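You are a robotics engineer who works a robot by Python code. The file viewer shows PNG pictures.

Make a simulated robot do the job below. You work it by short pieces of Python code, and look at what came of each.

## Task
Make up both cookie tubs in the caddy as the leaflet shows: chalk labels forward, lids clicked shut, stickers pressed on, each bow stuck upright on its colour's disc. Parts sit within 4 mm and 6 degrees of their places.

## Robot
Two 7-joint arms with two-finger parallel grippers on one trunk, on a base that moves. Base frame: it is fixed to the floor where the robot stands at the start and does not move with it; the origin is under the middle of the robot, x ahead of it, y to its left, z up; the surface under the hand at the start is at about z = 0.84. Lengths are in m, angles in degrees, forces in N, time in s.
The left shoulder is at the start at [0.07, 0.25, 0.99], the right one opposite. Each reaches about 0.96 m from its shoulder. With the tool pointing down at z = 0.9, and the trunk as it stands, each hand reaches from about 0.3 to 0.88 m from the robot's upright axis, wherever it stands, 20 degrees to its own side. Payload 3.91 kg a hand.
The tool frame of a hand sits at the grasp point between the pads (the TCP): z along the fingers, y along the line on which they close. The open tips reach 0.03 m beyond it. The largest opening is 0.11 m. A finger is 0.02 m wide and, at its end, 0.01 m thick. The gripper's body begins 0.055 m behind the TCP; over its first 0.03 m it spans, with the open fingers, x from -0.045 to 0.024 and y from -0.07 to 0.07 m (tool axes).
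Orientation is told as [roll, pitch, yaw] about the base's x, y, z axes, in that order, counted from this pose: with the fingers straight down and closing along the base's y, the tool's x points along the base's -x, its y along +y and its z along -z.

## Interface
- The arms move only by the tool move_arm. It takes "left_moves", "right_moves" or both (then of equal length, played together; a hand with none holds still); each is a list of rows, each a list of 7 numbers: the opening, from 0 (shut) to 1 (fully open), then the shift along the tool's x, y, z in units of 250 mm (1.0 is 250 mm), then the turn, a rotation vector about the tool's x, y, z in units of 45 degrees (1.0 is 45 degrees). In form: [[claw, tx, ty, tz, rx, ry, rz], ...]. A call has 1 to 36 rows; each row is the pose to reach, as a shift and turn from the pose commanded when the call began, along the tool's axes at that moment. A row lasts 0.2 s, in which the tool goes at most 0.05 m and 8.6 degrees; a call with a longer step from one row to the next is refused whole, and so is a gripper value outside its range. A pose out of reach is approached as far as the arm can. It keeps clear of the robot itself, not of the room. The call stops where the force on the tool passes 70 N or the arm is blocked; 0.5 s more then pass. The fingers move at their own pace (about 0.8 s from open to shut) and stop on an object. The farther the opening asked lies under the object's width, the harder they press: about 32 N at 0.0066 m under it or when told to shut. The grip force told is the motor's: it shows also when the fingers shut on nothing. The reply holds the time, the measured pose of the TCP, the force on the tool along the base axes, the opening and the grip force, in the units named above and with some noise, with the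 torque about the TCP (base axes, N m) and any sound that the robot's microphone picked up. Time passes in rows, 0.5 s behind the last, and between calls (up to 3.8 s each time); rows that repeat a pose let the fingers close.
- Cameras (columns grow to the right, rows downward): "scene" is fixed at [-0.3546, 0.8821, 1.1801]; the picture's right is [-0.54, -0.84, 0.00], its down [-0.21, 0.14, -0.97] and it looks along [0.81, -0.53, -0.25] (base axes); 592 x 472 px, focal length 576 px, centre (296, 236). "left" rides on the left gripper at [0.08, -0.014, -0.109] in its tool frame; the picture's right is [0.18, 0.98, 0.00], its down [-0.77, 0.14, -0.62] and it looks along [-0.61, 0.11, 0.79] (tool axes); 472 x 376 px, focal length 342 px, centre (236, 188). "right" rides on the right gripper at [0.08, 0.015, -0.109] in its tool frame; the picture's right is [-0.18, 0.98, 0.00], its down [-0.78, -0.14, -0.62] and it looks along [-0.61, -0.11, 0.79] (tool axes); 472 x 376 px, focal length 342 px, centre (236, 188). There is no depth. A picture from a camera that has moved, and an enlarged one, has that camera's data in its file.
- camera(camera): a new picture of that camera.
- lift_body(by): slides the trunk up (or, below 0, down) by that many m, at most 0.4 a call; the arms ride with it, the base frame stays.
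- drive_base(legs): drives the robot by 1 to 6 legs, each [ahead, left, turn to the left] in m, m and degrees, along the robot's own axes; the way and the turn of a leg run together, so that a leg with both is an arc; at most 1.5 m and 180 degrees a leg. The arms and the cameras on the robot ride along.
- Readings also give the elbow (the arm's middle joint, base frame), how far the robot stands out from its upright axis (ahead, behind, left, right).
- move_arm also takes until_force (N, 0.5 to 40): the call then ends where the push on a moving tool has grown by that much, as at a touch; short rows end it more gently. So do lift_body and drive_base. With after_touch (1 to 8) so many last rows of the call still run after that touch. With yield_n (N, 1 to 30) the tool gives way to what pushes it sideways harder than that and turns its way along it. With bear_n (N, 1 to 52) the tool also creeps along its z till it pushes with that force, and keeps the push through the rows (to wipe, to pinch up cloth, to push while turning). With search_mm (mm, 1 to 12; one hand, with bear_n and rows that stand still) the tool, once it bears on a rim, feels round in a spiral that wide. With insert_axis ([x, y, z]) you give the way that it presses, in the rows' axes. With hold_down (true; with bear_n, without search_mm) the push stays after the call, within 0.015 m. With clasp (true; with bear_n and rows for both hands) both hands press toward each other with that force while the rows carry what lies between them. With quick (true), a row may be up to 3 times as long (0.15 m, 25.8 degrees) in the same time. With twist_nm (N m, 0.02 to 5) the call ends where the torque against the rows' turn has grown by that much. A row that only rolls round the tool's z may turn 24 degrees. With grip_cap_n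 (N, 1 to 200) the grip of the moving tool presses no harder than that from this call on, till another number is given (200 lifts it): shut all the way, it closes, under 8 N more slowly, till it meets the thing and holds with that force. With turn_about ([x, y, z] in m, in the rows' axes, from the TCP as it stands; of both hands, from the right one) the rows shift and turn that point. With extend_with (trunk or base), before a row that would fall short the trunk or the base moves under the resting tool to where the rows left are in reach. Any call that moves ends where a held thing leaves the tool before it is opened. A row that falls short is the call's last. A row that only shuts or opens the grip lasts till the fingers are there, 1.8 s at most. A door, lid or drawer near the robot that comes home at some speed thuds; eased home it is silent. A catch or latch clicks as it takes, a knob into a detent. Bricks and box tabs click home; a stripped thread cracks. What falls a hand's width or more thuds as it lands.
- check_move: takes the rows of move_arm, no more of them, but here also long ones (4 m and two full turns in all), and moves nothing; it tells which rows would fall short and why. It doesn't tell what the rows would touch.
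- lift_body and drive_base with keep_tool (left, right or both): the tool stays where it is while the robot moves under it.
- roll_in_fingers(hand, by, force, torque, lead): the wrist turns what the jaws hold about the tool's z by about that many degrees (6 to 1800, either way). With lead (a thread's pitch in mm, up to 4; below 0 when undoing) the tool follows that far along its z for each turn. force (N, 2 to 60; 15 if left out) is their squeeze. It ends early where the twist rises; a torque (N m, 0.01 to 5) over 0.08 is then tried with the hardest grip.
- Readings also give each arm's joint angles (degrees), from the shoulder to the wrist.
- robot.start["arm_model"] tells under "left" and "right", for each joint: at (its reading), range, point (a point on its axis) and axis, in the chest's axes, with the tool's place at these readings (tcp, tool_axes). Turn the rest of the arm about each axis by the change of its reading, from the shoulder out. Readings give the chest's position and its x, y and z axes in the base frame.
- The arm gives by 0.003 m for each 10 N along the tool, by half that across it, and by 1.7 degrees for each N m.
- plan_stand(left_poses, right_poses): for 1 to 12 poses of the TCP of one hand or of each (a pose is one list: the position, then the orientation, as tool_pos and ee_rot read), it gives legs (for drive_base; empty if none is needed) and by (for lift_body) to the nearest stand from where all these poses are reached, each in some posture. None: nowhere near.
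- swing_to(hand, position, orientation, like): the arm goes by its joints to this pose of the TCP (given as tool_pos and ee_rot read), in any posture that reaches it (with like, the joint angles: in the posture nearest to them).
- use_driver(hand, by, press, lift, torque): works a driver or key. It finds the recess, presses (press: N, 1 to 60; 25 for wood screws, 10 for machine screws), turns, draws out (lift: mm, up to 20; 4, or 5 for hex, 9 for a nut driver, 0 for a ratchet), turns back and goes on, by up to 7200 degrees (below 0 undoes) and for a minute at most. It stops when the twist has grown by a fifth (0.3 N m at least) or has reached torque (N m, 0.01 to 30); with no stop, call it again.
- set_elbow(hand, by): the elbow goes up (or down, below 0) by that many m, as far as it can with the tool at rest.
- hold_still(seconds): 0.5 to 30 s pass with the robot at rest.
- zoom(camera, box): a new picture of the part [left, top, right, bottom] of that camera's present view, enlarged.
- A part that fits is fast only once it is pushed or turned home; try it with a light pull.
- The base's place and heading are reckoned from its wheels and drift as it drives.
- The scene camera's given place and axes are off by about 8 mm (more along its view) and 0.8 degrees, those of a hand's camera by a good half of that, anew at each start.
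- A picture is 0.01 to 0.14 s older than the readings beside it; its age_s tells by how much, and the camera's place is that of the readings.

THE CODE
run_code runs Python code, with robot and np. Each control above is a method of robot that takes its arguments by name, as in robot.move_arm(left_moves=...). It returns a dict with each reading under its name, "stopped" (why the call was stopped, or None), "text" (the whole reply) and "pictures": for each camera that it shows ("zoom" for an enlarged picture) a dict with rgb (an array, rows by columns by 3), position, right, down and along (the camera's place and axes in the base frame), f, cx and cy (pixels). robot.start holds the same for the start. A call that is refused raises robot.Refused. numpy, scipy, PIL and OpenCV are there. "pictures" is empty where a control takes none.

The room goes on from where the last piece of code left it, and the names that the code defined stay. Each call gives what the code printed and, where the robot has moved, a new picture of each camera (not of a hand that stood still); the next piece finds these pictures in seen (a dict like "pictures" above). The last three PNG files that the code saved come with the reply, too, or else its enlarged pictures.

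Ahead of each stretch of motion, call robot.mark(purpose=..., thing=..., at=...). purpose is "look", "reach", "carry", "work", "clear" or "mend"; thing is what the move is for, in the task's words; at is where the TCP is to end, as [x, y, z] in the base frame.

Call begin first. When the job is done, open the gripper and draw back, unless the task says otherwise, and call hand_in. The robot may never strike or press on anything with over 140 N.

Request:
begin()

```text
The code runs in /workdir/runs/start0.
clock: 0.0
left_tool_pos: [0.4015, 0.4151, 1.1928]
left_ee_rot: [-0.1, 0.1, 0.0]
left_force: [1.2, -0.6, 0.3]
left_torque: [0.01, -0.02, 0.01]
left_opening: 0.1103
left_grasp_force: 0.1
left_joint angles: [3.0, 131.7, 26.3, 97.2, 137.6, -106.9, 23.9]
left_elbow: [0.0696, 0.5436, 1.264]
right_tool_pos: [0.4196, 0.0612, 1.1417]
right_ee_rot: [0.0, 0.0, 0.0]
right_force: [-0.8, 0.3, -1.1]
right_torque: [-0.03, -0.01, -0.01]
right_opening: 0.11
right_grasp_force: 0.0
right_joint angles: [115.0, 6.0, -65.1, 89.4, 117.2, -115.1, 95.1]
right_elbow: [0.4298, -0.2768, 1.1676]
trunk travel left (down, up): [-0.425, 0.515]
robot x, y, heading: [0.0002, -0.0024, -0.1]
stands out: [0.504, 0.29, 0.63, 0.345]
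chest position: [0.004, 0.0004, 0.9898]
chest axes: [[1.0, 0.0, -0.0029], [0.0, 1.0, -0.0016], [0.0029, 0.0016, 1.0]]
at 0 s; pictures: scene, right, left
```

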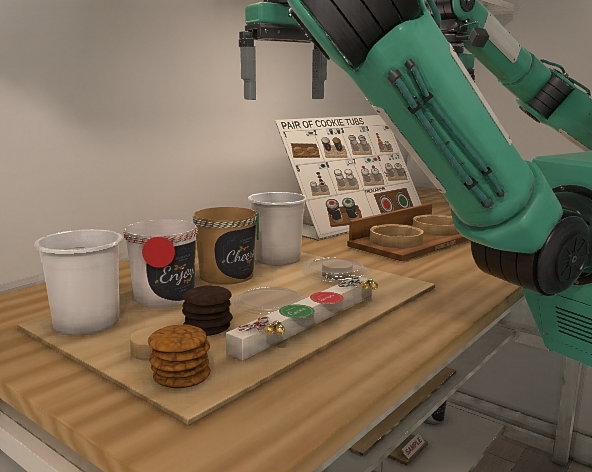

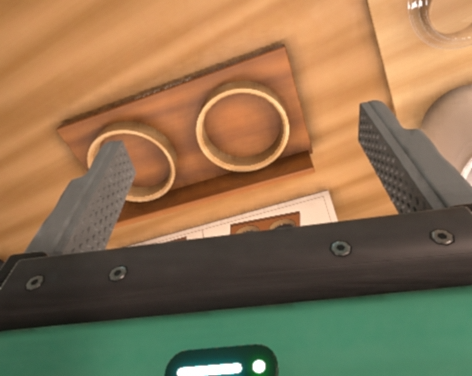

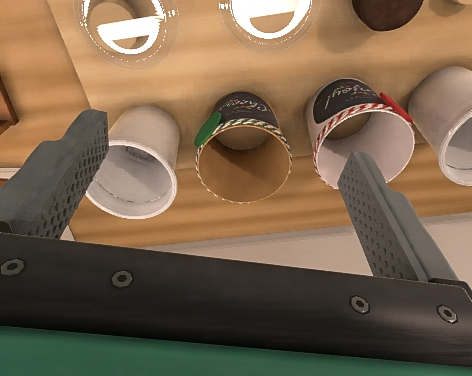

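```python
print(robot.start.keys())
print(robot.start['text'] if 'text' in robot.start else '')
r=robot.zoom(camera='scene', box=[270,105,430,245])
from PIL import Image
def save(r,name,key='zoom'):
    p=r['pictures'][key]; Image.fromarray(p['rgb']).save(name); print(name,p['rgb'].shape,p['f'],p['cx'],p['cy'])
save(r,'z1.png')
print(robot.start['arm_model'])
```

```text
dict_keys(['stopped', 'text', 'clock', 'left_tool_pos', 'left_ee_rot', 'left_force', 'left_torque', 'left_opening', 'left_grasp_force', 'left_joint angles', 'left_elbow', 'right_tool_pos', 'right_ee_rot', 'right_force', 'right_torque', 'right_opening', 'right_grasp_force', 'right_joint angles', 'right_elbow', 'trunk travel left (down, up)', 'robot x, y, heading', 'stands out', 'chest position', 'chest axes', 'pictures', 'arm_model'])
clock: 0.0
left_tool_pos: [0.4015, 0.4151, 1.1928]
left_ee_rot: [-0.1, 0.1, 0.0]
left_force: [1.2, -0.6, 0.3]
left_torque: [0.01, -0.02, 0.01]
left_opening: 0.1103
left_grasp_force: 0.1
left_joint angles: [3.0, 131.7, 26.3, 97.2, 137.6, -106.9, 23.9]
left_elbow: [0.0696, 0.5436, 1.264]
right_tool_pos: [0.4196, 0.0612, 1.1417]
right_ee_rot: [0.0, 0.0, 0.0]
right_force: [-0.8, 0.3, -1.1]
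right_torque: [-0.03, -0.01, -0.01]
right_opening: 0.11
right_grasp_force: 0.0
right_joint angles: [115.0, 6.0, -65.1, 89.4, 117.2, -115.1, 95.1]
right_elbow: [0.4298, -0.2768, 1.1676]
trunk travel left (down, up): [-0.425, 0.515]
robot x, y, heading: [0.0002, -0.0024, -0.1]
stands out: [0.504, 0.29, 0.63, 0.345]
chest position: [0.004, 0.0004, 0.9898]
chest axes: [[1.0, 0.0, -0.0029], [0.0, 1.0, -0.0016], [0.0029, 0.0016, 1.0]]
z1.png (472, 592, 3) 1942.2 113.9 441.7
{'left': {'at': [3.04, 131.74, 26.35, 97.22, 137.58, -106.88, 23.88], 'range': [[-66.0, 170.0], [-23.0, 147.0], [-147.0, 147.0], [2.0, 144.0], [-164.0, 164.0], [-115.0, 115.0], [-172.0, 172.0]], 'point': [[0.0671, 0.1728, 0.0008], [0.0671, 0.2484, 0.0009], [0.0626, 0.3378, 0.0808], [0.0697, 0.5405, 0.2749], [0.1747, 0.5087, 0.3238], [0.3945, 0.4113, 0.3977], [0.3948, 0.4114, 0.3427]], 'axis': [[0.0, -1.0, -0.0016], [0.9984, -0.0001, 0.056], [0.0373, -0.7451, -0.6659], [0.4806, 0.5976, -0.6418], [-0.8739, 0.3873, -0.2937], [-0.404, -0.9147, -0.0042], [-0.0049, -0.0024, 1.0]], 'slides': [False, False, False, False, False, False, False], 'tcp': [0.3955, 0.4117, 0.2077], 'tool_axes': [[-1.0, -0.0008, -0.0049], [-0.0008, 1.0, 0.0024], [0.0049, 0.0024, -1.0]]}, 'right': {'at': [115.01, 5.97, -65.13, 89.37, 117.17, -115.14, 95.15], 'range': [[-66.0, 170.0], [-23.0, 147.0], [-147.0, 147.0], [2.0, 144.0], [-164.0, 164.0], [-115.0, 115.0], [-172.0, 172.0]], 'point': [[0.0671, -0.176, 0.0002], [0.0671, -0.2516, 0.0001], [0.1751, -0.2641, 0.0509], [0.4253, -0.2754, 0.1777], [0.4334, -0.1711, 0.2366], [0.4124, 0.0555, 0.344], [0.4127, 0.0556, 0.289]], 'axis': [[0.0, -1.0, -0.0016], [0.4254, 0.0014, -0.905], [0.9001, -0.1047, 0.4229], [-0.4255, -0.4195, 0.8018], [-0.0836, 0.9005, 0.4268], [0.996, 0.0896, 0.006], [0.0057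, 0.0027, -1.0]], 'slides': [False, False, False, False, False, False, False], 'tcp': [0.4135, 0.056, 0.154], 'tool_axes': [[-1.0, 0.0001, -0.0057], [0.0001, 1.0, 0.0027], [0.0057, 0.0027, -1.0]]}}
at 0 s; pictures: z1.png
```

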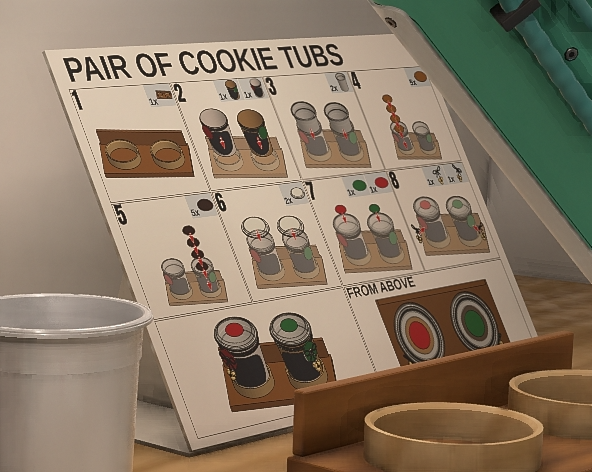

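```python
save(robot.zoom(camera='scene', box=[282,120,352,176]),'z1.png')
save(robot.zoom(camera='scene', box=[335,116,405,172]),'z2.png')
save(robot.zoom(camera='scene', box=[296,150,366,206]),'z3.png')
```

```text
z1.png (472, 592, 3) 4855.5 119.0 977.7
z2.png (472, 592, 3) 4855.5 -327.7 1011.4
z3.png (472, 592, 3) 4855.5 1.0 724.9
at 0 s; pictures: z1.png, z2.png, z3.png
```

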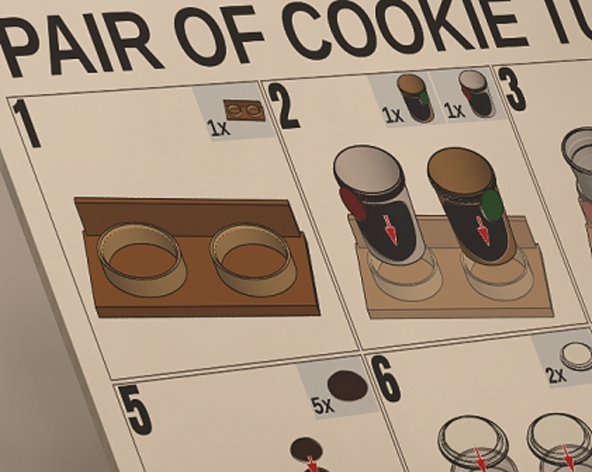

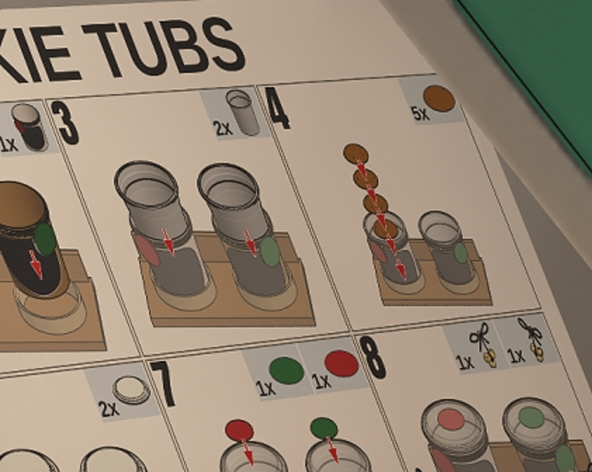

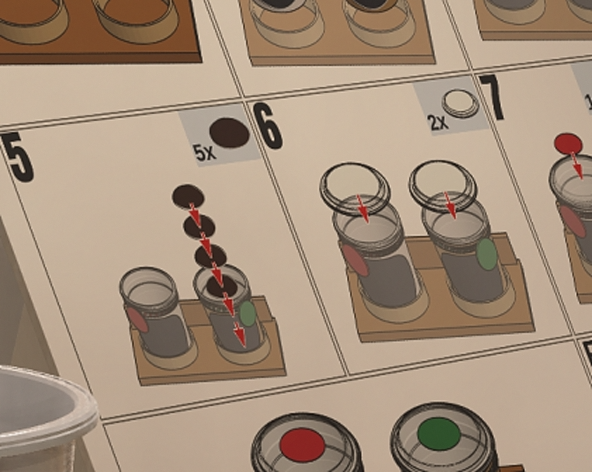

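```python
save(robot.zoom(camera='scene', box=[345,142,415,198]),'z1.png')
save(robot.zoom(camera='scene', box=[310,182,380,238]),'z2.png')
save(robot.zoom(camera='scene', box=[355,170,425,226]),'z3.png')
```

```text
z1.png (472, 592, 3) 4855.5 -412.0 792.3
z2.png (472, 592, 3) 4855.5 -117.0 455.1
z3.png (472, 592, 3) 4855.5 -496.3 556.3
at 0 s; pictures: z1.png, z2.png, z3.png
```

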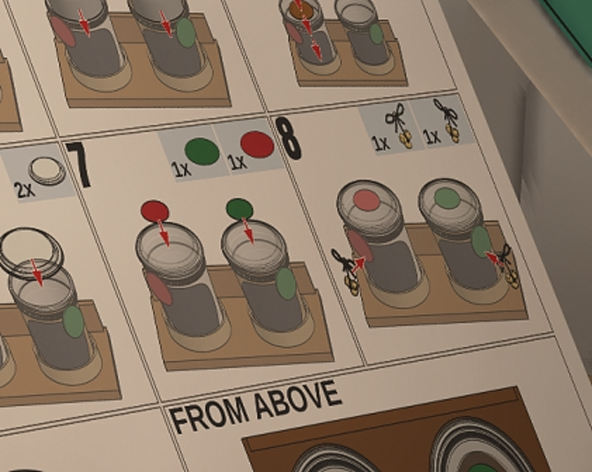

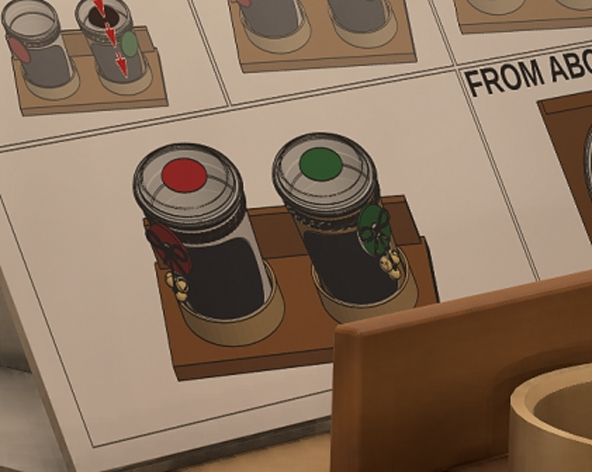

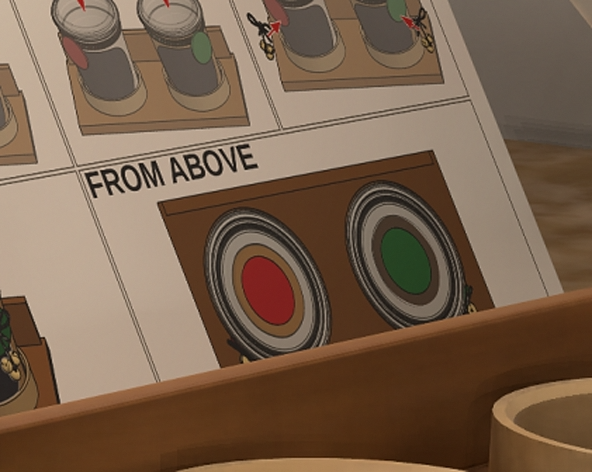

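```python
save(robot.zoom(camera='scene', box=[20,190,210,340]),'z1.png')
save(robot.zoom(camera='scene', box=[170,170,330,300]),'z2.png')
save(robot.zoom(camera='scene', box=[215,245,395,385]),'z3.png')
```

```text
z1.png (472, 592, 3) 1794.9 860.0 145.6
z2.png (472, 592, 3) 2091.6 463.0 239.6
z3.png (472, 592, 3) 1894.6 266.4 -23.8
at 0 s; pictures: z1.png, z2.png, z3.png
```

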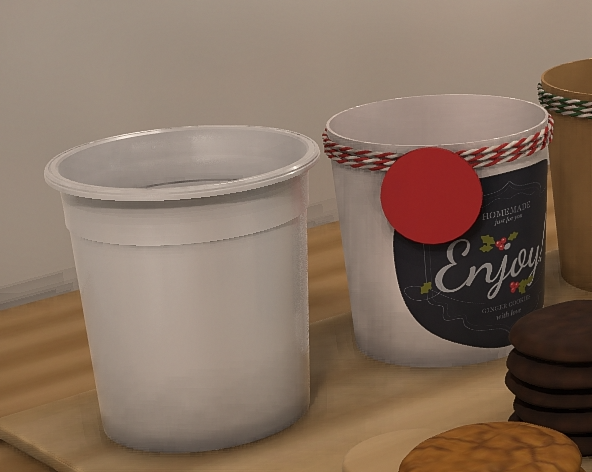

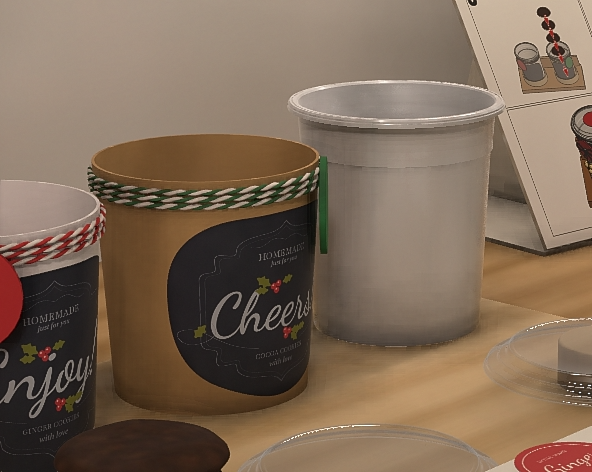

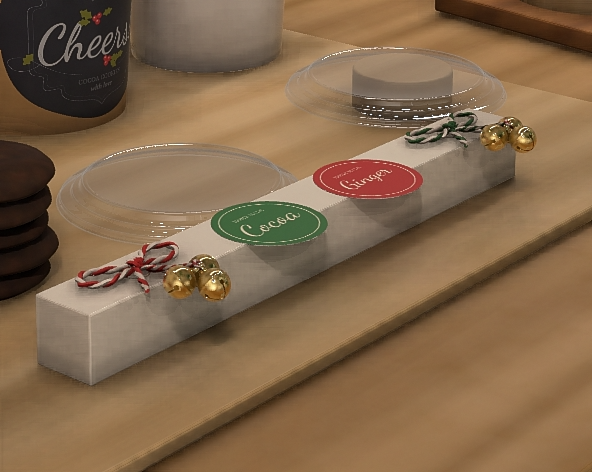

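```python
save(robot.zoom(camera='scene', box=[222,295,312,367]),'z1.png')
save(robot.zoom(camera='scene', box=[300,245,390,317]),'z2.png')
save(robot.zoom(camera='scene', box=[115,275,255,395]),'z3.png')
```

```text
z1.png (472, 592, 3) 3776.5 486.1 -386.8
z2.png (472, 592, 3) 3776.5 -25.2 -59.0
z3.png (472, 592, 3) 2265.9 732.6 -153.4
at 0 s; pictures: z1.png, z2.png, z3.png
```

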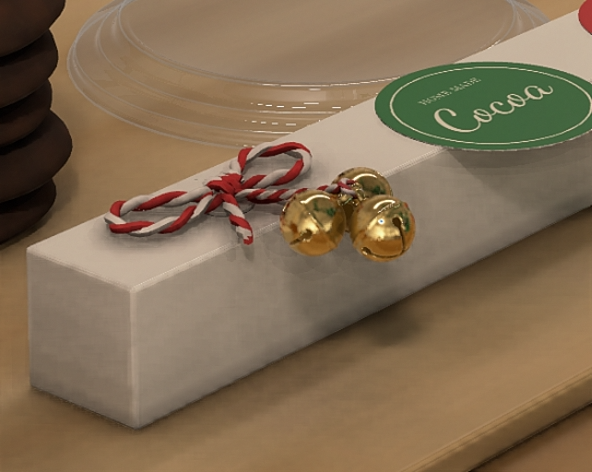

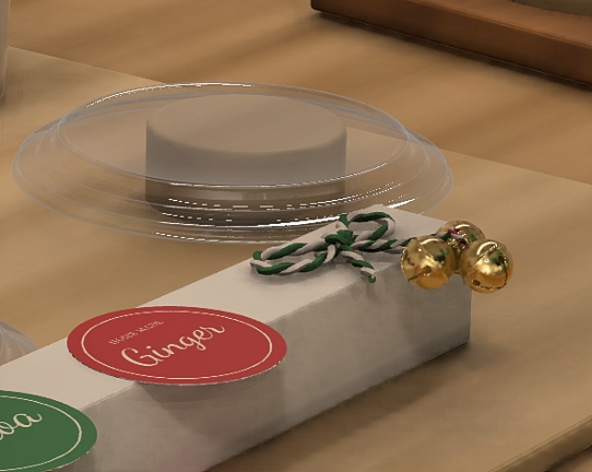

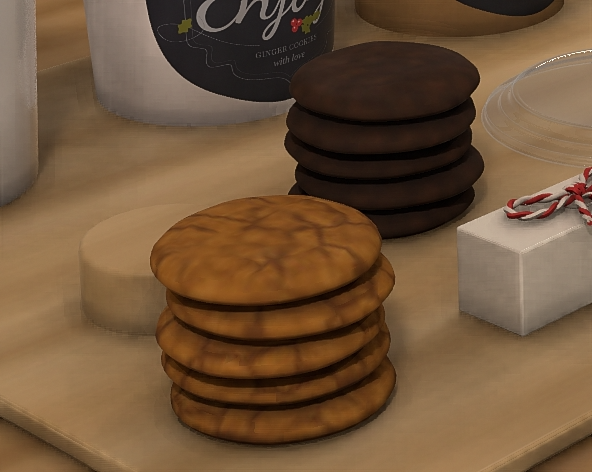

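```python
save(robot.zoom(camera='scene', box=[335,180,475,280]),'z1.png')
save(robot.zoom(camera='right', box=[40,20,340,260]),'z2.png')
save(robot.zoom(camera='left', box=[60,0,472,260]),'z3.png')
```

```text
z1.png (472, 592, 3) 2436.0 -164.9 261.4
z2.png (376, 472, 3) 536.6 308.1 263.2
z3.png (376, 472, 3) 392.4 201.6 215.4
at 0 s; pictures: z1.png, z2.png, z3.png
```

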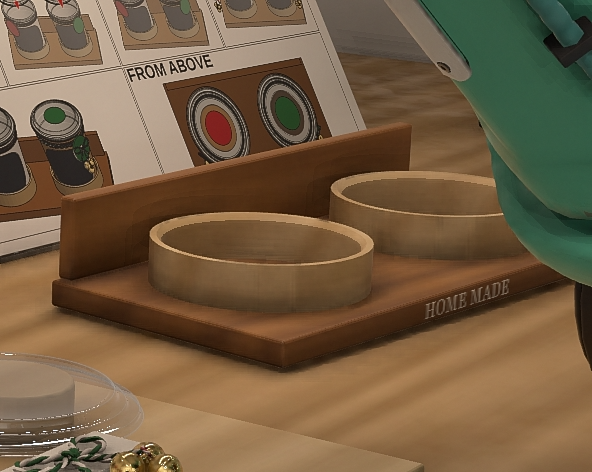

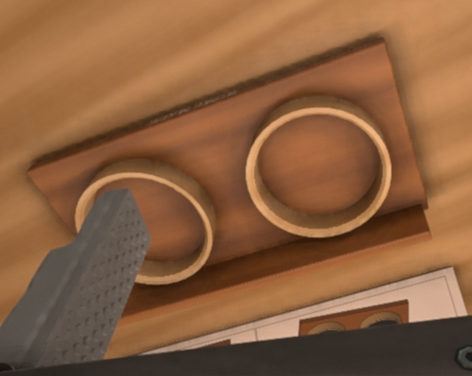

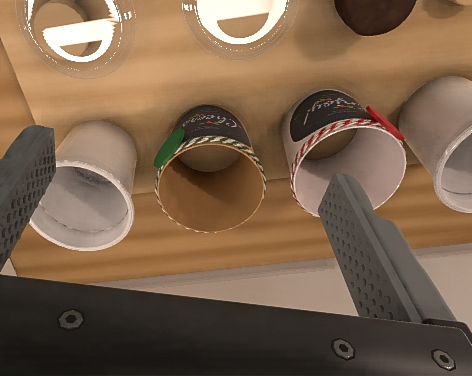

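```python
import numpy as np, cv2, pickle
from scipy.spatial.transform import Rotation as Rot
from scipy.optimize import least_squares
from PIL import Image, ImageDraw
np.set_printoptions(precision=4,suppress=True,linewidth=150)
def cam(p):
    return np.array(p['position'],float), np.array([p['right'],p['down'],p['along']],float)
def ray(p,u,v):
    o,R=cam(p); d=R.T@np.array([(u-p['cx'])/p['f'],(v-p['cy'])/p['f'],1.0]); return o,d/np.linalg.norm(d)
def onz(p,u,v,z):
    o,d=ray(p,u,v); return o+d*(z-o[2])/d[2]
def proj(p,X):
    o,R=cam(p); X=np.atleast_2d(X); c=(X-o)@R.T
    return np.c_[p['cx']+p['f']*c[:,0]/c[:,2],p['cy']+p['f']*c[:,1]/c[:,2]]
def tri(obs):
    A=np.zeros((3,3));b=np.zeros(3);rs=[]
    for p,u,v in obs:
        o,d=ray(p,u,v);M=np.eye(3)-np.outer(d,d);A+=M;b+=M@o;rs.append((o,M))
    X=np.linalg.solve(A,b); return X,[float(np.linalg.norm(M@(X-o))) for o,M in rs]
S0=robot.start['pictures']
for k,p in S0.items(): print(k,{a:b for a,b in p.items() if a!='rgb'})
sc=S0['scene'];l0=S0['left'];r0=S0['right']
def up(p,name,box=None,s=2,grid=20):
    im=p['rgb'] if isinstance(p,dict) else p
    H,W=im.shape[:2]
    if box is None: box=(0,0,W,H)
    x0,y0,x1,y1=box
    c=cv2.resize(im[y0:y1,x0:x1],None,fx=s,fy=s,interpolation=cv2.INTER_CUBIC)
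    I=Image.fromarray(c);d=ImageDraw.Draw(I)
    if grid:
        for x in range((x0+grid-1)//grid*grid,x1,grid):
            d.line([((x-x0)*s,0),((x-x0)*s,6)],fill=(0,255,255));d.text(((x-x0)*s+1,6),str(x),fill=(0,255,255))
        for y in range((y0+grid-1)//grid*grid,y1,grid):
            d.line([(0,(y-y0)*s),(6,(y-y0)*s)],fill=(0,255,255));d.text((7,(y-y0)*s-4),str(y),fill=(0,255,255))
    I.save(name)
up(sc,'a.png',s=2);up(l0,'b.png',s=2.5);up(r0,'c.png',s=2.5)
```

```text
scene {'position': array([-0.3546,  0.8821,  1.1801]), 'right': array([-0.5434, -0.8395,  0.    ]), 'down': array([-0.2099,  0.1359, -0.9682]), 'along': array([ 0.8128, -0.5261, -0.2501]), 'f': 576.1, 'cx': 296.0, 'cy': 236.0, 'age_s': 0.051}
right {'position': array([0.3384, 0.0739, 1.2494]), 'right': array([ 0.1783,  0.984 , -0.0016]), 'down': array([ 0.7762, -0.1397,  0.6148]), 'along': array([ 0.6047, -0.1108, -0.7887]), 'f': 342.5, 'cx': 236.0, 'cy': 188.0, 'age_s': 0.054}
left {'position': array([0.322 , 0.4007, 1.3023]), 'right': array([-0.1794,  0.9837, -0.0005]), 'down': array([0.7755, 0.1417, 0.6152]), 'along': array([ 0.6054,  0.11  , -0.7883]), 'f': 342.5, 'cx': 236.0, 'cy': 188.0, 'age_s': 0.041}
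at 0 s; pictures: a.png, b.png, c.png
```

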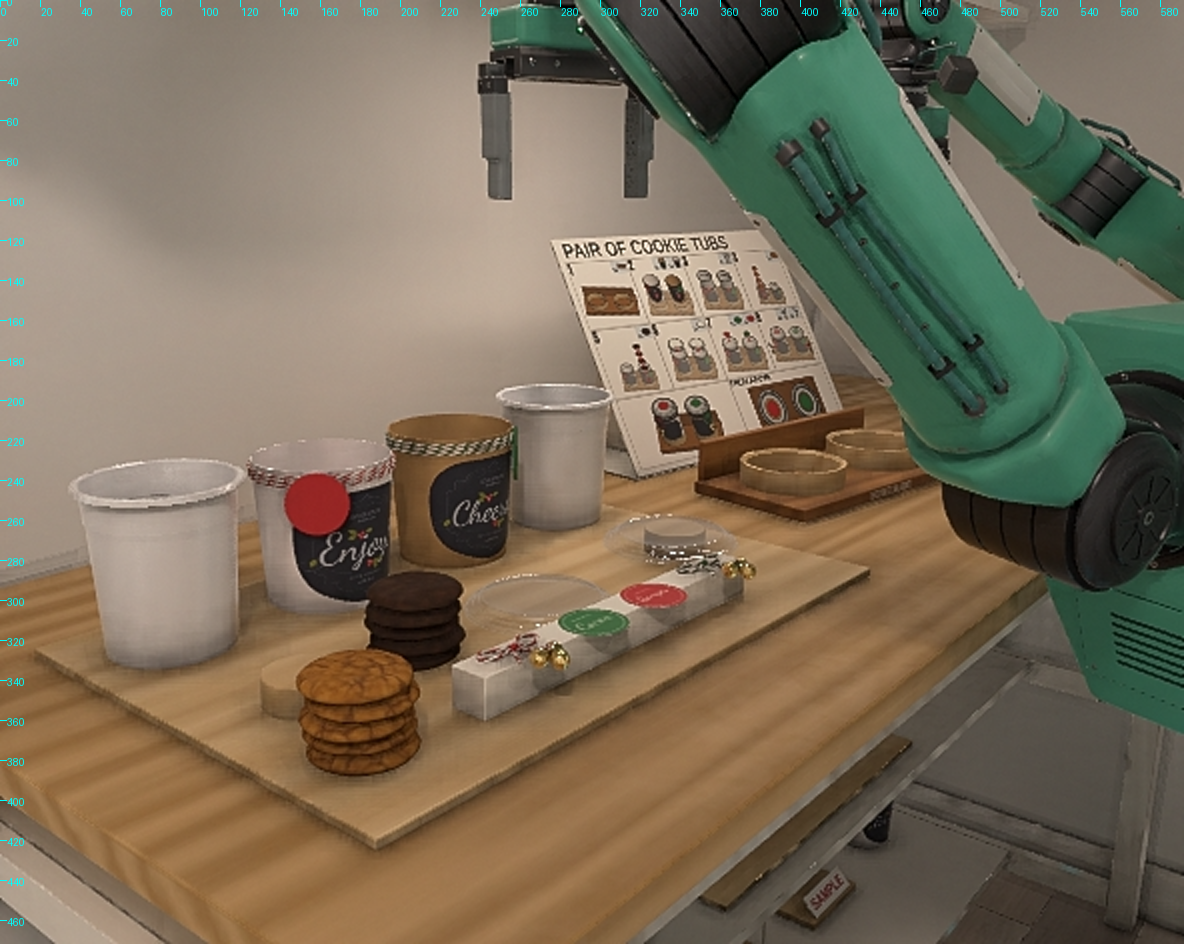

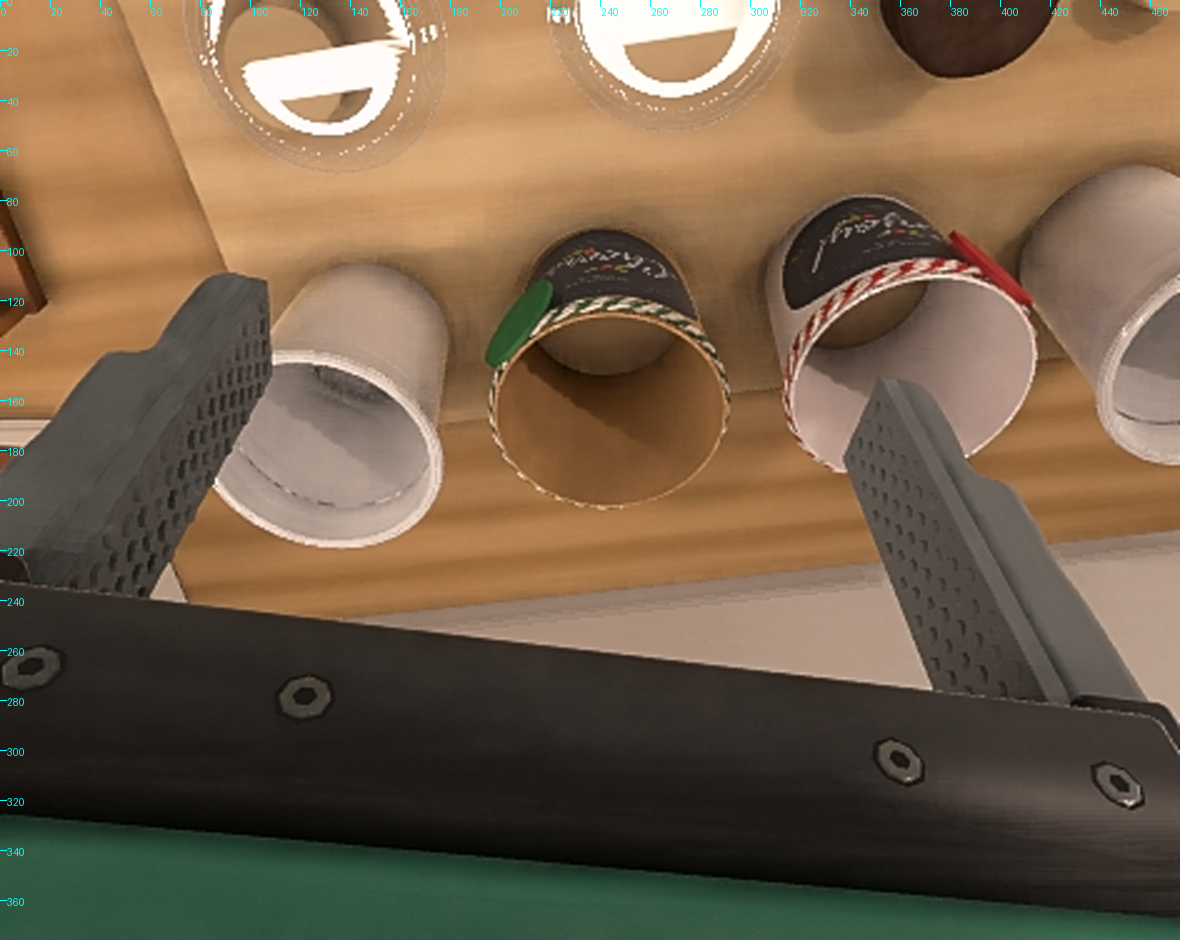

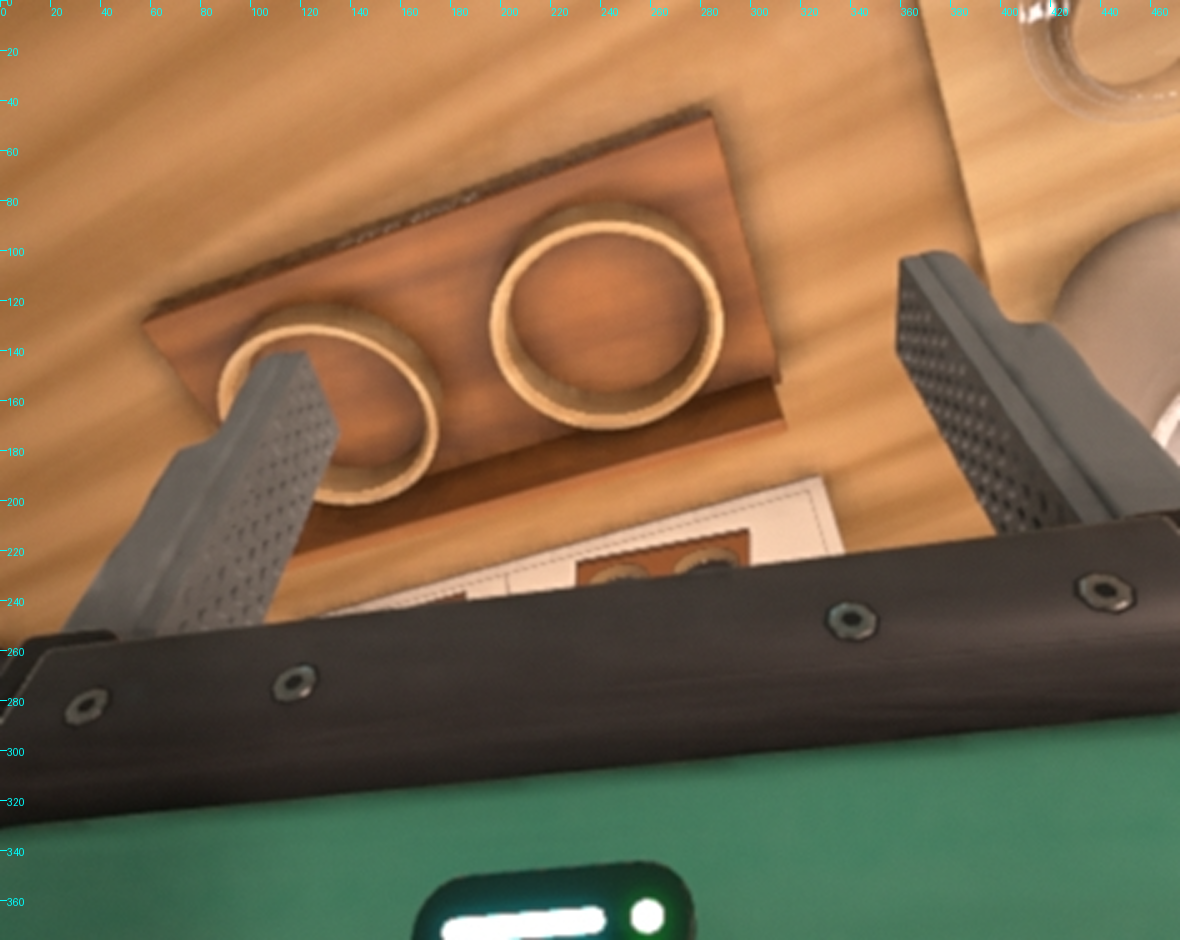

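```python
def S(u,v,z): return onz(sc,u/2,v/2,z)
for n,(u,v,z) in dict(board_near=(378,845,.84),board_left=(37,657,.84),board_right=(869,574,.84),bar_nl=(453,703,.844),bar_nc=(486,720,.844),bar_fr=(743,600,.844),ginger=(360,750,.844),cocoa=(415,648,.844),puck=(300,700,.844),lid1=(535,604,.846),lid2=(674,553,.844),tubA=(172,645,.844),slW=(325,597,.844),slB=(453,553,.844),tubB=(560,519,.844),cad_fl=(806,520,.84),cad_bl=(696,492,.84),table_edge1=(440,943,.84),table_edge2=(1040,572,.84),table_edge3=(0,768,.84),table_edge4=(250,940,.84)).items():
    print(n,S(u,v,z))
print('tri')
print('caddy front-left top', tri([(sc,806/2,507/2),(r0,711/2.5,113/2.5)]))
print('caddy ringL', tri([(sc,793/2,462/2),(r0,607/2.5,325/2.5)]))
print('caddy ringR', tri([(sc,872/2,439/2),(r0,329/2.5,414/2.5)]))
print('slB top', tri([(sc,451/2,427/2),(l0,609/2.5,410/2.5)]))
print('slW top', tri([(sc,321/2,455/2),(l0,913/2.5,379/2.5)]))
print('tubB top', tri([(sc,554/2,395/2),(l0,322/2.5,452/2.5)]))
print('red disc', tri([(sc,317/2,504/2),(l0,991/2.5,268/2.5)]))
print('green disc', tri([(sc,514/2,452/2),(l0,518/2.5,323/2.5)]))
print('caddy backwall top left', tri([(sc,700/2,442/2),(r0,786/2.5,427/2.5)]))
```

```text
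board_near [0.1558 0.6852 0.84  ]
board_left [0.5183 0.7983 0.84  ]
board_right [0.3175 0.1571 0.84  ]
bar_nl [0.2781 0.5813 0.844 ]
bar_nc [0.2448 0.5745 0.844 ]
bar_fr [0.3204 0.2985 0.844 ]
ginger [0.251  0.6568 0.844 ]
cocoa [0.3752 0.5643 0.844 ]
puck [0.3371 0.6641 0.844 ]
lid1 [0.4002 0.4481 0.846 ]
lid2 [0.4476 0.2733 0.844 ]
tubA [0.4777 0.7124 0.844 ]
slW [0.5122 0.5823 0.844 ]
slB [0.5577 0.4434 0.844 ]
tubB [0.5963 0.305  0.844 ]
cad_fl [0.4688 0.0901 0.84  ]
cad_bl [0.614  0.1182 0.84  ]
table_edge1 [0.066  0.6926 0.84  ]
table_edge2 [0.2391 0.0264 0.84  ]
table_edge3 [0.3532 0.8413 0.84  ]
table_edge4 [0.1153 0.7649 0.84  ]
tri
caddy front-left top (array([0.4526, 0.1062, 0.8602]), [0.00019070846167119858, 0.00019070846167119012])
caddy ringL (array([0.5365, 0.0466, 0.8803]), [0.0011144459312221414, 0.0011144459312218966])
caddy ringR (array([ 0.5624, -0.1024,  0.8821]), [0.003024758032645596, 0.0030247580326455675])
slB top (array([0.5428, 0.4494, 0.9659]), [0.0007594699511251321, 0.000759469951125083])
slW top (array([0.5004, 0.5831, 0.9669]), [0.0006503553322895077, 0.0006503553322896821])
tubB top (array([0.586 , 0.3178, 0.9739]), [0.0007067248776960284, 0.000706724877696044])
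red disc (array([0.4515, 0.6062, 0.9427]), [0.0013830583842688018, 0.001383058384268793])
green disc (array([0.5177, 0.4011, 0.942 ]), [0.0010385264801556415, 0.001038526480155598])
caddy backwall top left (array([0.5976, 0.1262, 0.9004]), [0.00095112374936993, 0.0009511237493701753])
at 0 s; pictures: none, as the robot has not moved
```

```python
def Z(c,box,name,gain=None):
    r=robot.zoom(camera=c,box=list(box));p=r['pictures']['zoom']
    im=p['rgb']
    s=2
    im=cv2.resize(im,None,fx=s,fy=s,interpolation=cv2.INTER_CUBIC)
    q=dict(p);q['rgb']=im;q['f']=p['f']*s;q['cx']=p['cx']*s;q['cy']=p['cy']*s
    if gain: im=np.clip((im.astype(float)-im.mean())*gain+128,0,255).astype(np.uint8)
    Image.fromarray(im).save(name); return q
zl1=Z('scene',(225,270,315,342),'a.png',2.0)
zl2=Z('scene',(292,236,382,308),'b.png',2.0)
zt=Z('scene',(28,210,128,290),'c.png',1.5)
```

```text
at 0 s; pictures: a.png, b.png, c.png
```

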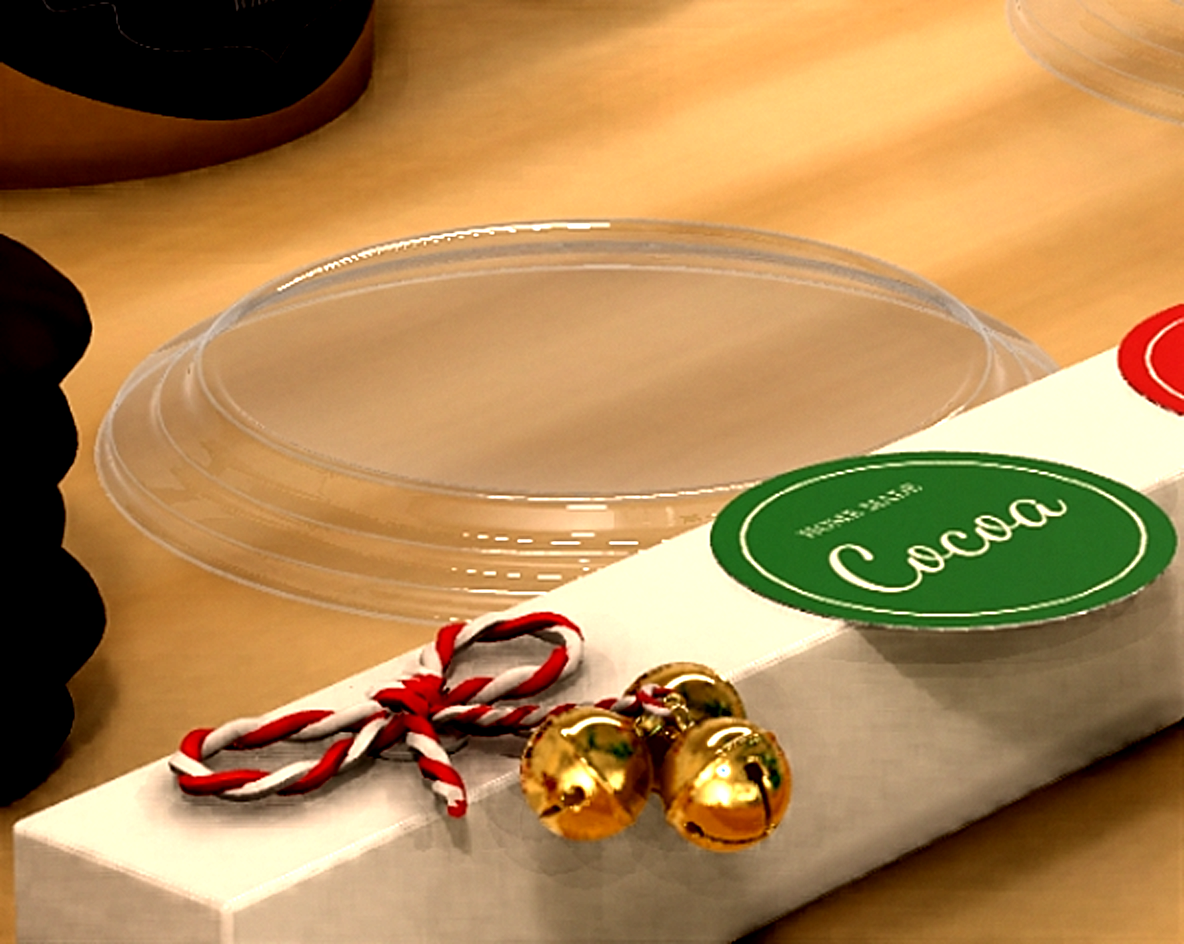

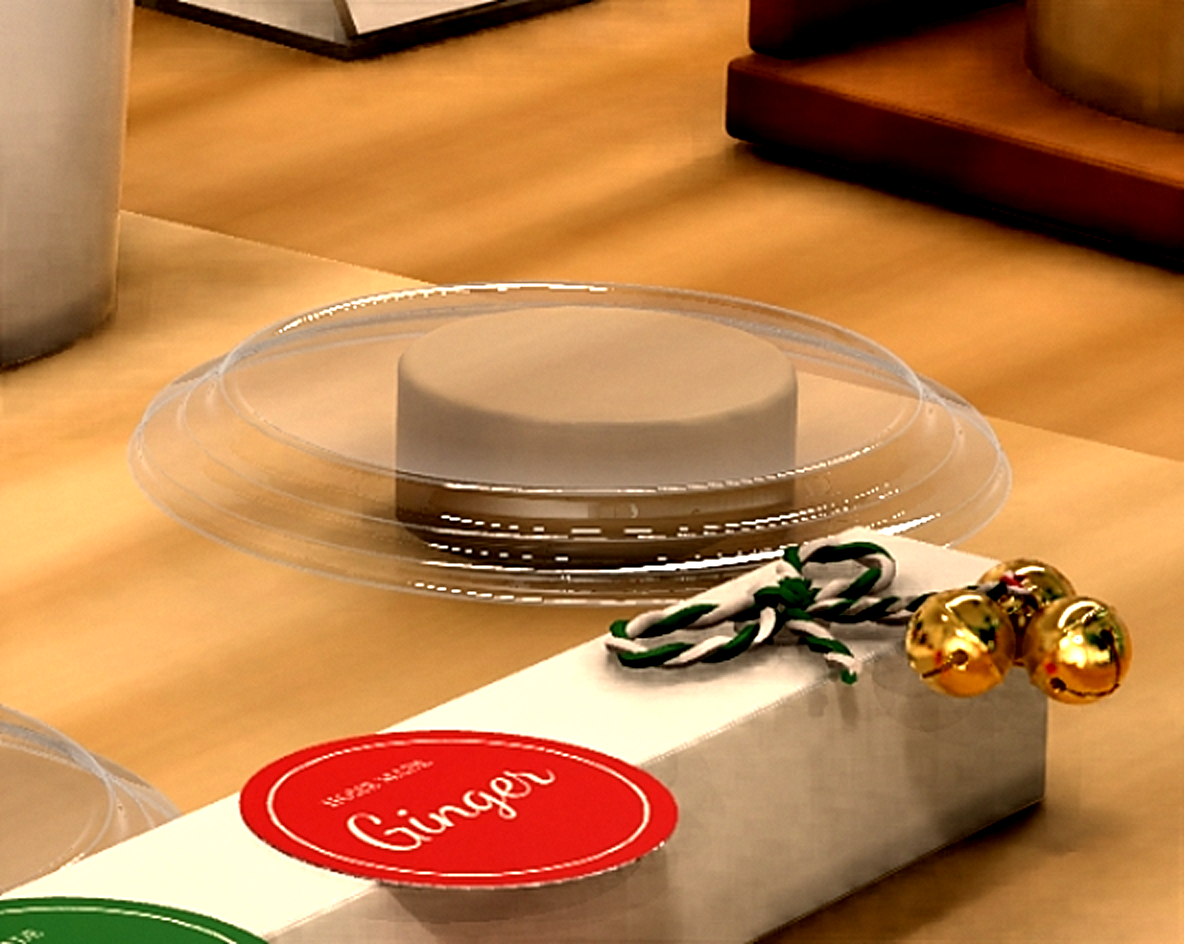

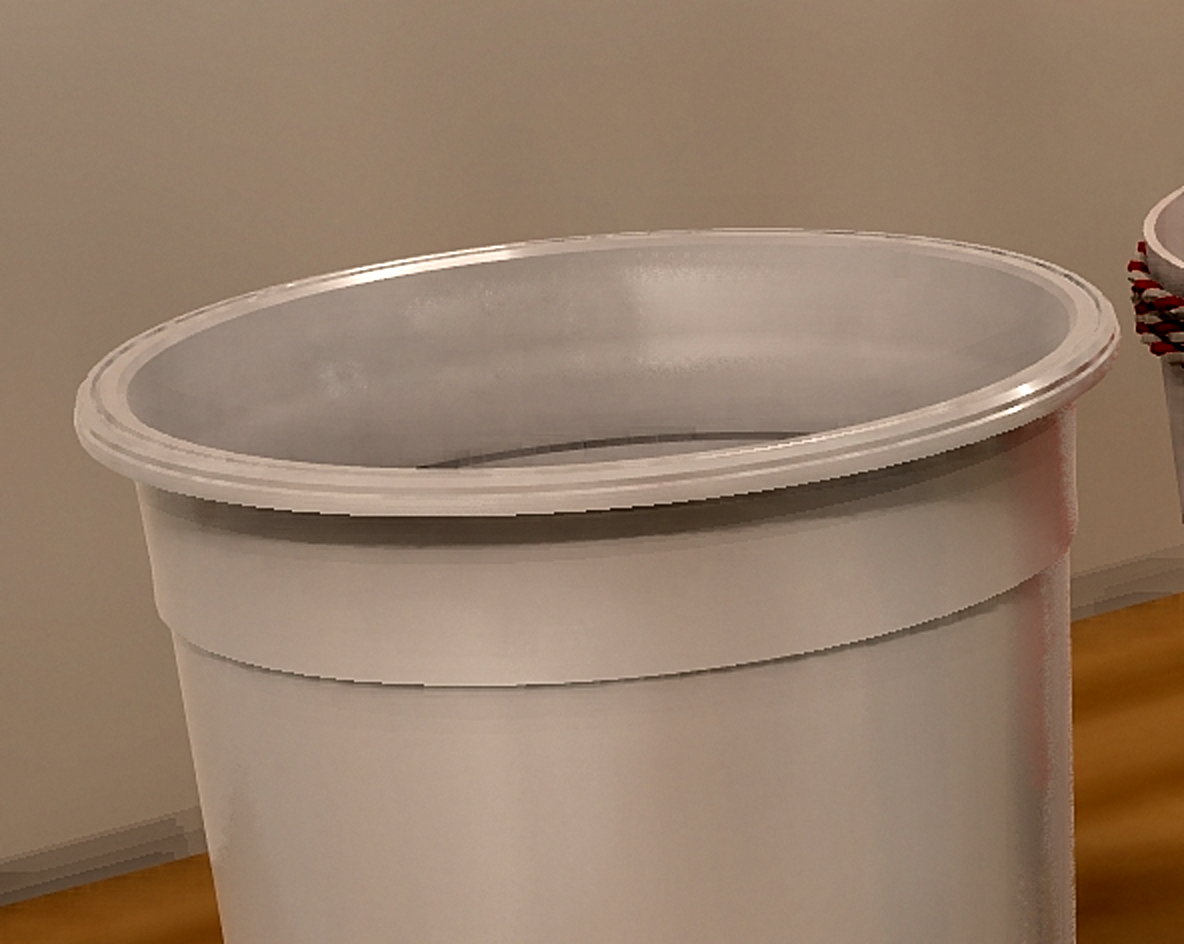

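```python
R0=np.diag([-1.,1,-1])
def Rof(rpy): return Rot.from_euler('xyz',rpy,degrees=True).as_matrix()@R0
def rpyof(R): return Rot.from_matrix(R@R0.T).as_euler('xyz',degrees=True)
r=robot.camera(camera='left'); print(r['text']); print(r.keys())
def tool(r,h): return np.array(r[h+'_tool_pos']),Rof(r[h+'_ee_rot'])
for h in ['left','right']:
    p,R=tool(robot.start,h); c=S0[h]; o,Rc=cam(c)
    print(h,R.T@(o-p),Rc@R)
    for y in(-.055,.055):
        for x in (.01,-.01):
            print(y,x,proj(c,p+R@np.array([x,y,.03]))*2.5)
fa=Z('left',(70,95,150,159),'a.png');fb=Z('left',(315,138,395,202),'b.png')
```

```text
taken
dict_keys(['stopped', 'text', 'taken', 'pictures'])
left [ 0.0797 -0.0146 -0.1093] [[ 0.1794  0.9837 -0.0009]
 [-0.7744  0.1406 -0.6168]
 [-0.6068  0.1114  0.787 ]]
-0.055 0.01 [[285.8336 251.3406]]
-0.055 -0.01 [[289.7125 351.0711]]
0.055 0.01 [[889.3261 351.0505]]
0.055 -0.01 [[850.3085 436.629 ]]
right [ 0.0812  0.0127 -0.1077] [[-0.1783  0.984   0.0016]
 [-0.7762 -0.1397 -0.6148]
 [-0.6047 -0.1108  0.7887]]
-0.055 0.01 [[301.0958 362.7543]]
-0.055 -0.01 [[339.3279 447.9463]]
0.055 0.01 [[907.7383 264.3334]]
0.055 -0.01 [[902.776  363.5361]]
at 0 s; pictures: a.png, b.png
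```

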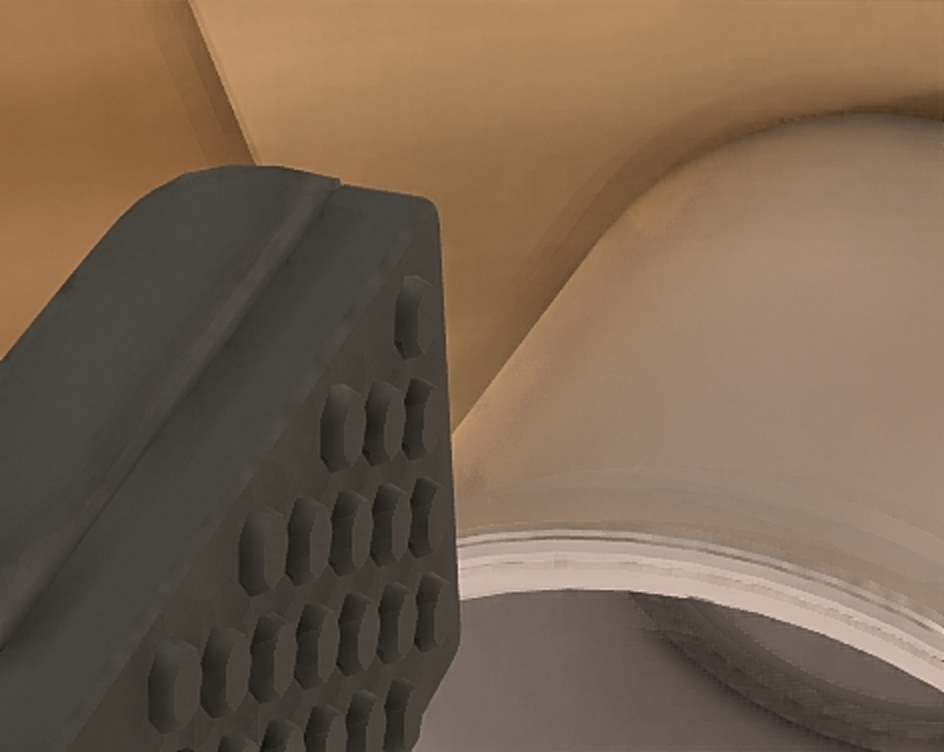

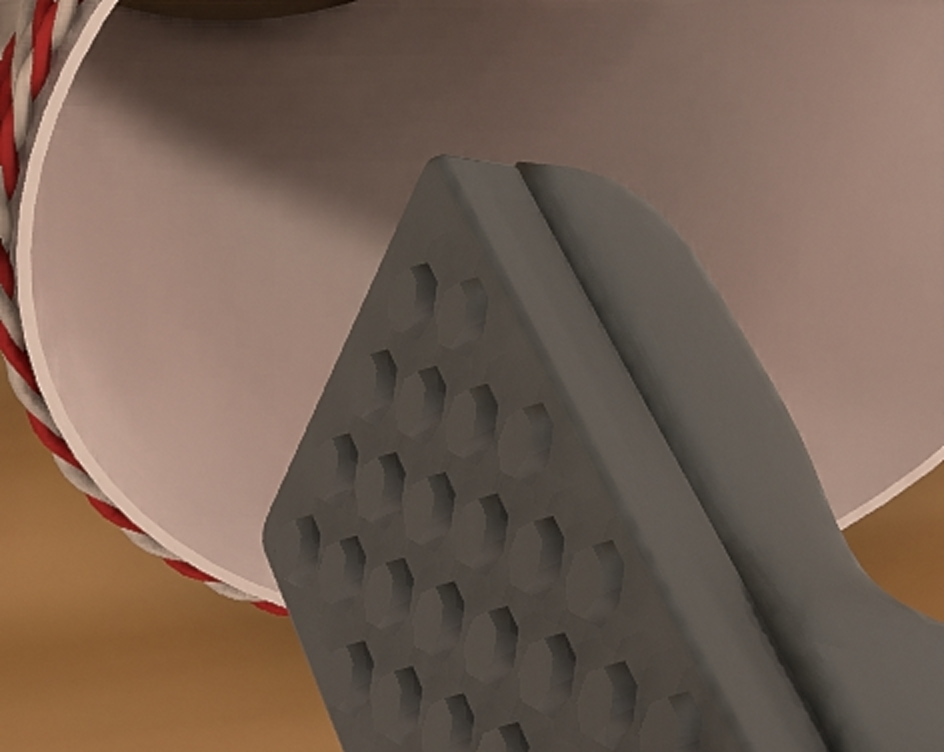

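```python
for h in ['left','right']:
    for i in range(5):
        c=robot.camera(camera=h)['pictures'][h]; print(h,c['position'],c['along'],c['right'],c['age_s'])
print(fa['position'],fa['along'])
print(robot.start['left_tool_pos'],robot.start['right_tool_pos'],robot.start['left_ee_rot'])
print([a for a in dir(robot) if not a.startswith('_')])
```

```text
left [0.322  0.4007 1.3023] [ 0.6054  0.11   -0.7883] [-0.1794  0.9837 -0.0005] 0.041
left [0.322  0.4007 1.3023] [ 0.6054  0.11   -0.7883] [-0.1794  0.9837 -0.0005] 0.041
left [0.322  0.4007 1.3023] [ 0.6054  0.11   -0.7883] [-0.1794  0.9837 -0.0005] 0.041
left [0.322  0.4007 1.3023] [ 0.6054  0.11   -0.7883] [-0.1794  0.9837 -0.0005] 0.041
left [0.322  0.4007 1.3023] [ 0.6054  0.11   -0.7883] [-0.1794  0.9837 -0.0005] 0.041
right [0.3384 0.0739 1.2494] [ 0.6047 -0.1108 -0.7887] [ 0.1783  0.984  -0.0016] 0.054
right [0.3384 0.0739 1.2494] [ 0.6047 -0.1108 -0.7887] [ 0.1783  0.984  -0.0016] 0.054
right [0.3384 0.0739 1.2494] [ 0.6047 -0.1108 -0.7887] [ 0.1783  0.984  -0.0016] 0.054
right [0.3384 0.0739 1.2494] [ 0.6047 -0.1108 -0.7887] [ 0.1783  0.984  -0.0016] 0.054
right [0.3384 0.0739 1.2494] [ 0.6047 -0.1108 -0.7887] [ 0.1783  0.984  -0.0016] 0.054
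[0.322  0.4007 1.3023] [ 0.6054  0.11   -0.7883]
[0.4015, 0.4151, 1.1928] [0.4196, 0.0612, 1.1417] [-0.1, 0.1, 0.0]
['Refused', 'start']
at 0 s; pictures: none, as the robot has not moved
```

```python
import time
SZ={'scene':(592,472),'left':(472,376),'right':(472,376)}
def hires(c,box=None,s=3):
    W,H=SZ[c]
    if box is None: box=(0,0,W,H)
    x0,y0,x1,y1=box
    tw,th=W/s,H/s
    F={'scene':576.1,'left':342.5,'right':342.5}[c]
    out=np.zeros((int(round((y1-y0)*s)),int(round((x1-x0)*s)),3),np.float32);wt=np.zeros(out.shape[:2],np.float32)
    nx=max(1,int(np.ceil((x1-x0-4)/(tw-4))));ny=max(1,int(np.ceil((y1-y0-4)/(th-4))))
    f=F*s;cx=(W/2-x0)*s;cy=(H/2-y0)*s
    for bx in (np.linspace(x0,x1-tw,nx) if nx>1 else [np.clip((x0+x1-tw)/2,0,W-tw)]):
        for by in (np.linspace(y0,y1-th,ny) if ny>1 else [np.clip((y0+y1-th)/2,0,H-th)]):
            b=[int(np.floor(bx)),int(np.floor(by)),int(min(W,np.ceil(bx+tw))),int(min(H,np.ceil(by+th)))]
            p=robot.zoom(camera=c,box=b)['pictures']['zoom']
            k=f/p['f']
            M=np.array([[k,0,cx-k*p['cx']+.5*k-.5],[0,k,cy-k*p['cy']+.5*k-.5]])
            im=p['rgb'].astype(np.float32);m=np.zeros(im.shape[:2],np.float32);m[2:-2,2:-2]=1;m+=1e-3
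            wm=cv2.warpAffine(m,M,out.shape[1::-1]);out+=cv2.warpAffine(im,M,out.shape[1::-1],flags=cv2.INTER_CUBIC,borderMode=cv2.BORDER_REPLICATE)*wm[...,None];wt+=wm
    q=dict(p);q.update(rgb=np.clip(out/np.maximum(wt,1e-6)[...,None],0,255).astype(np.uint8),f=f,cx=cx,cy=cy,cam=c);return q
t=time.time()
HS=hires('scene',(0,100,480,440),4);HL=hires('left',(0,0,472,260),3);HR=hires('right',(0,0,472,260),3)
print(time.time()-t,HS['rgb'].shape)
def show(p,name,box=None,s=1,curves=(),pts=(),grid=100,gain=None):
    im=p['rgb'];H,W=im.shape[:2]
    if box is None: box=(0,0,W,H)
    x0,y0,x1,y1=[int(b) for b in box];x0=max(x0,0);y0=max(y0,0);x1=min(x1,W);y1=min(y1,H)
    c=cv2.resize(im[y0:y1,x0:x1],None,fx=s,fy=s,interpolation=cv2.INTER_CUBIC)
    if gain: c=np.clip((c.astype(float)-c.mean())*gain+128,0,255).astype(np.uint8)
    I=Image.fromarray(c);d=ImageDraw.Draw(I)
    for cu in curves:
        for u,v in cu:
            a,b=(u-x0)*s,(v-y0)*s; d.rectangle([a-1,b-1,a,b],fill=(0,255,0))
    for u,v in pts:
        a,b=(u-x0)*s,(v-y0)*s; d.line([a-4,b,a+4,b],fill=(255,0,255));d.line([a,b-4,a,b+4],fill=(255,0,255))
    if grid:
        for x in range((x0+grid-1)//grid*grid,x1,grid):
            d.line([((x-x0)*s,0),((x-x0)*s,6)],fill=(0,255,255));d.text(((x-x0)*s+1,6),str(x),fill=(0,255,255))
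        for y in range((y0+grid-1)//grid*grid,y1,grid):
            d.line([(0,(y-y0)*s),(6,(y-y0)*s)],fill=(0,255,255));d.text((7,(y-y0)*s-4),str(y),fill=(0,255,255))
    I.save(name)
show(HS,'a.png');show(HL,'b.png');show(HR,'c.png')
```

```text
47.167542934417725 (1360, 1920, 3)
at 0 s; pictures: a.png, b.png, c.png
```

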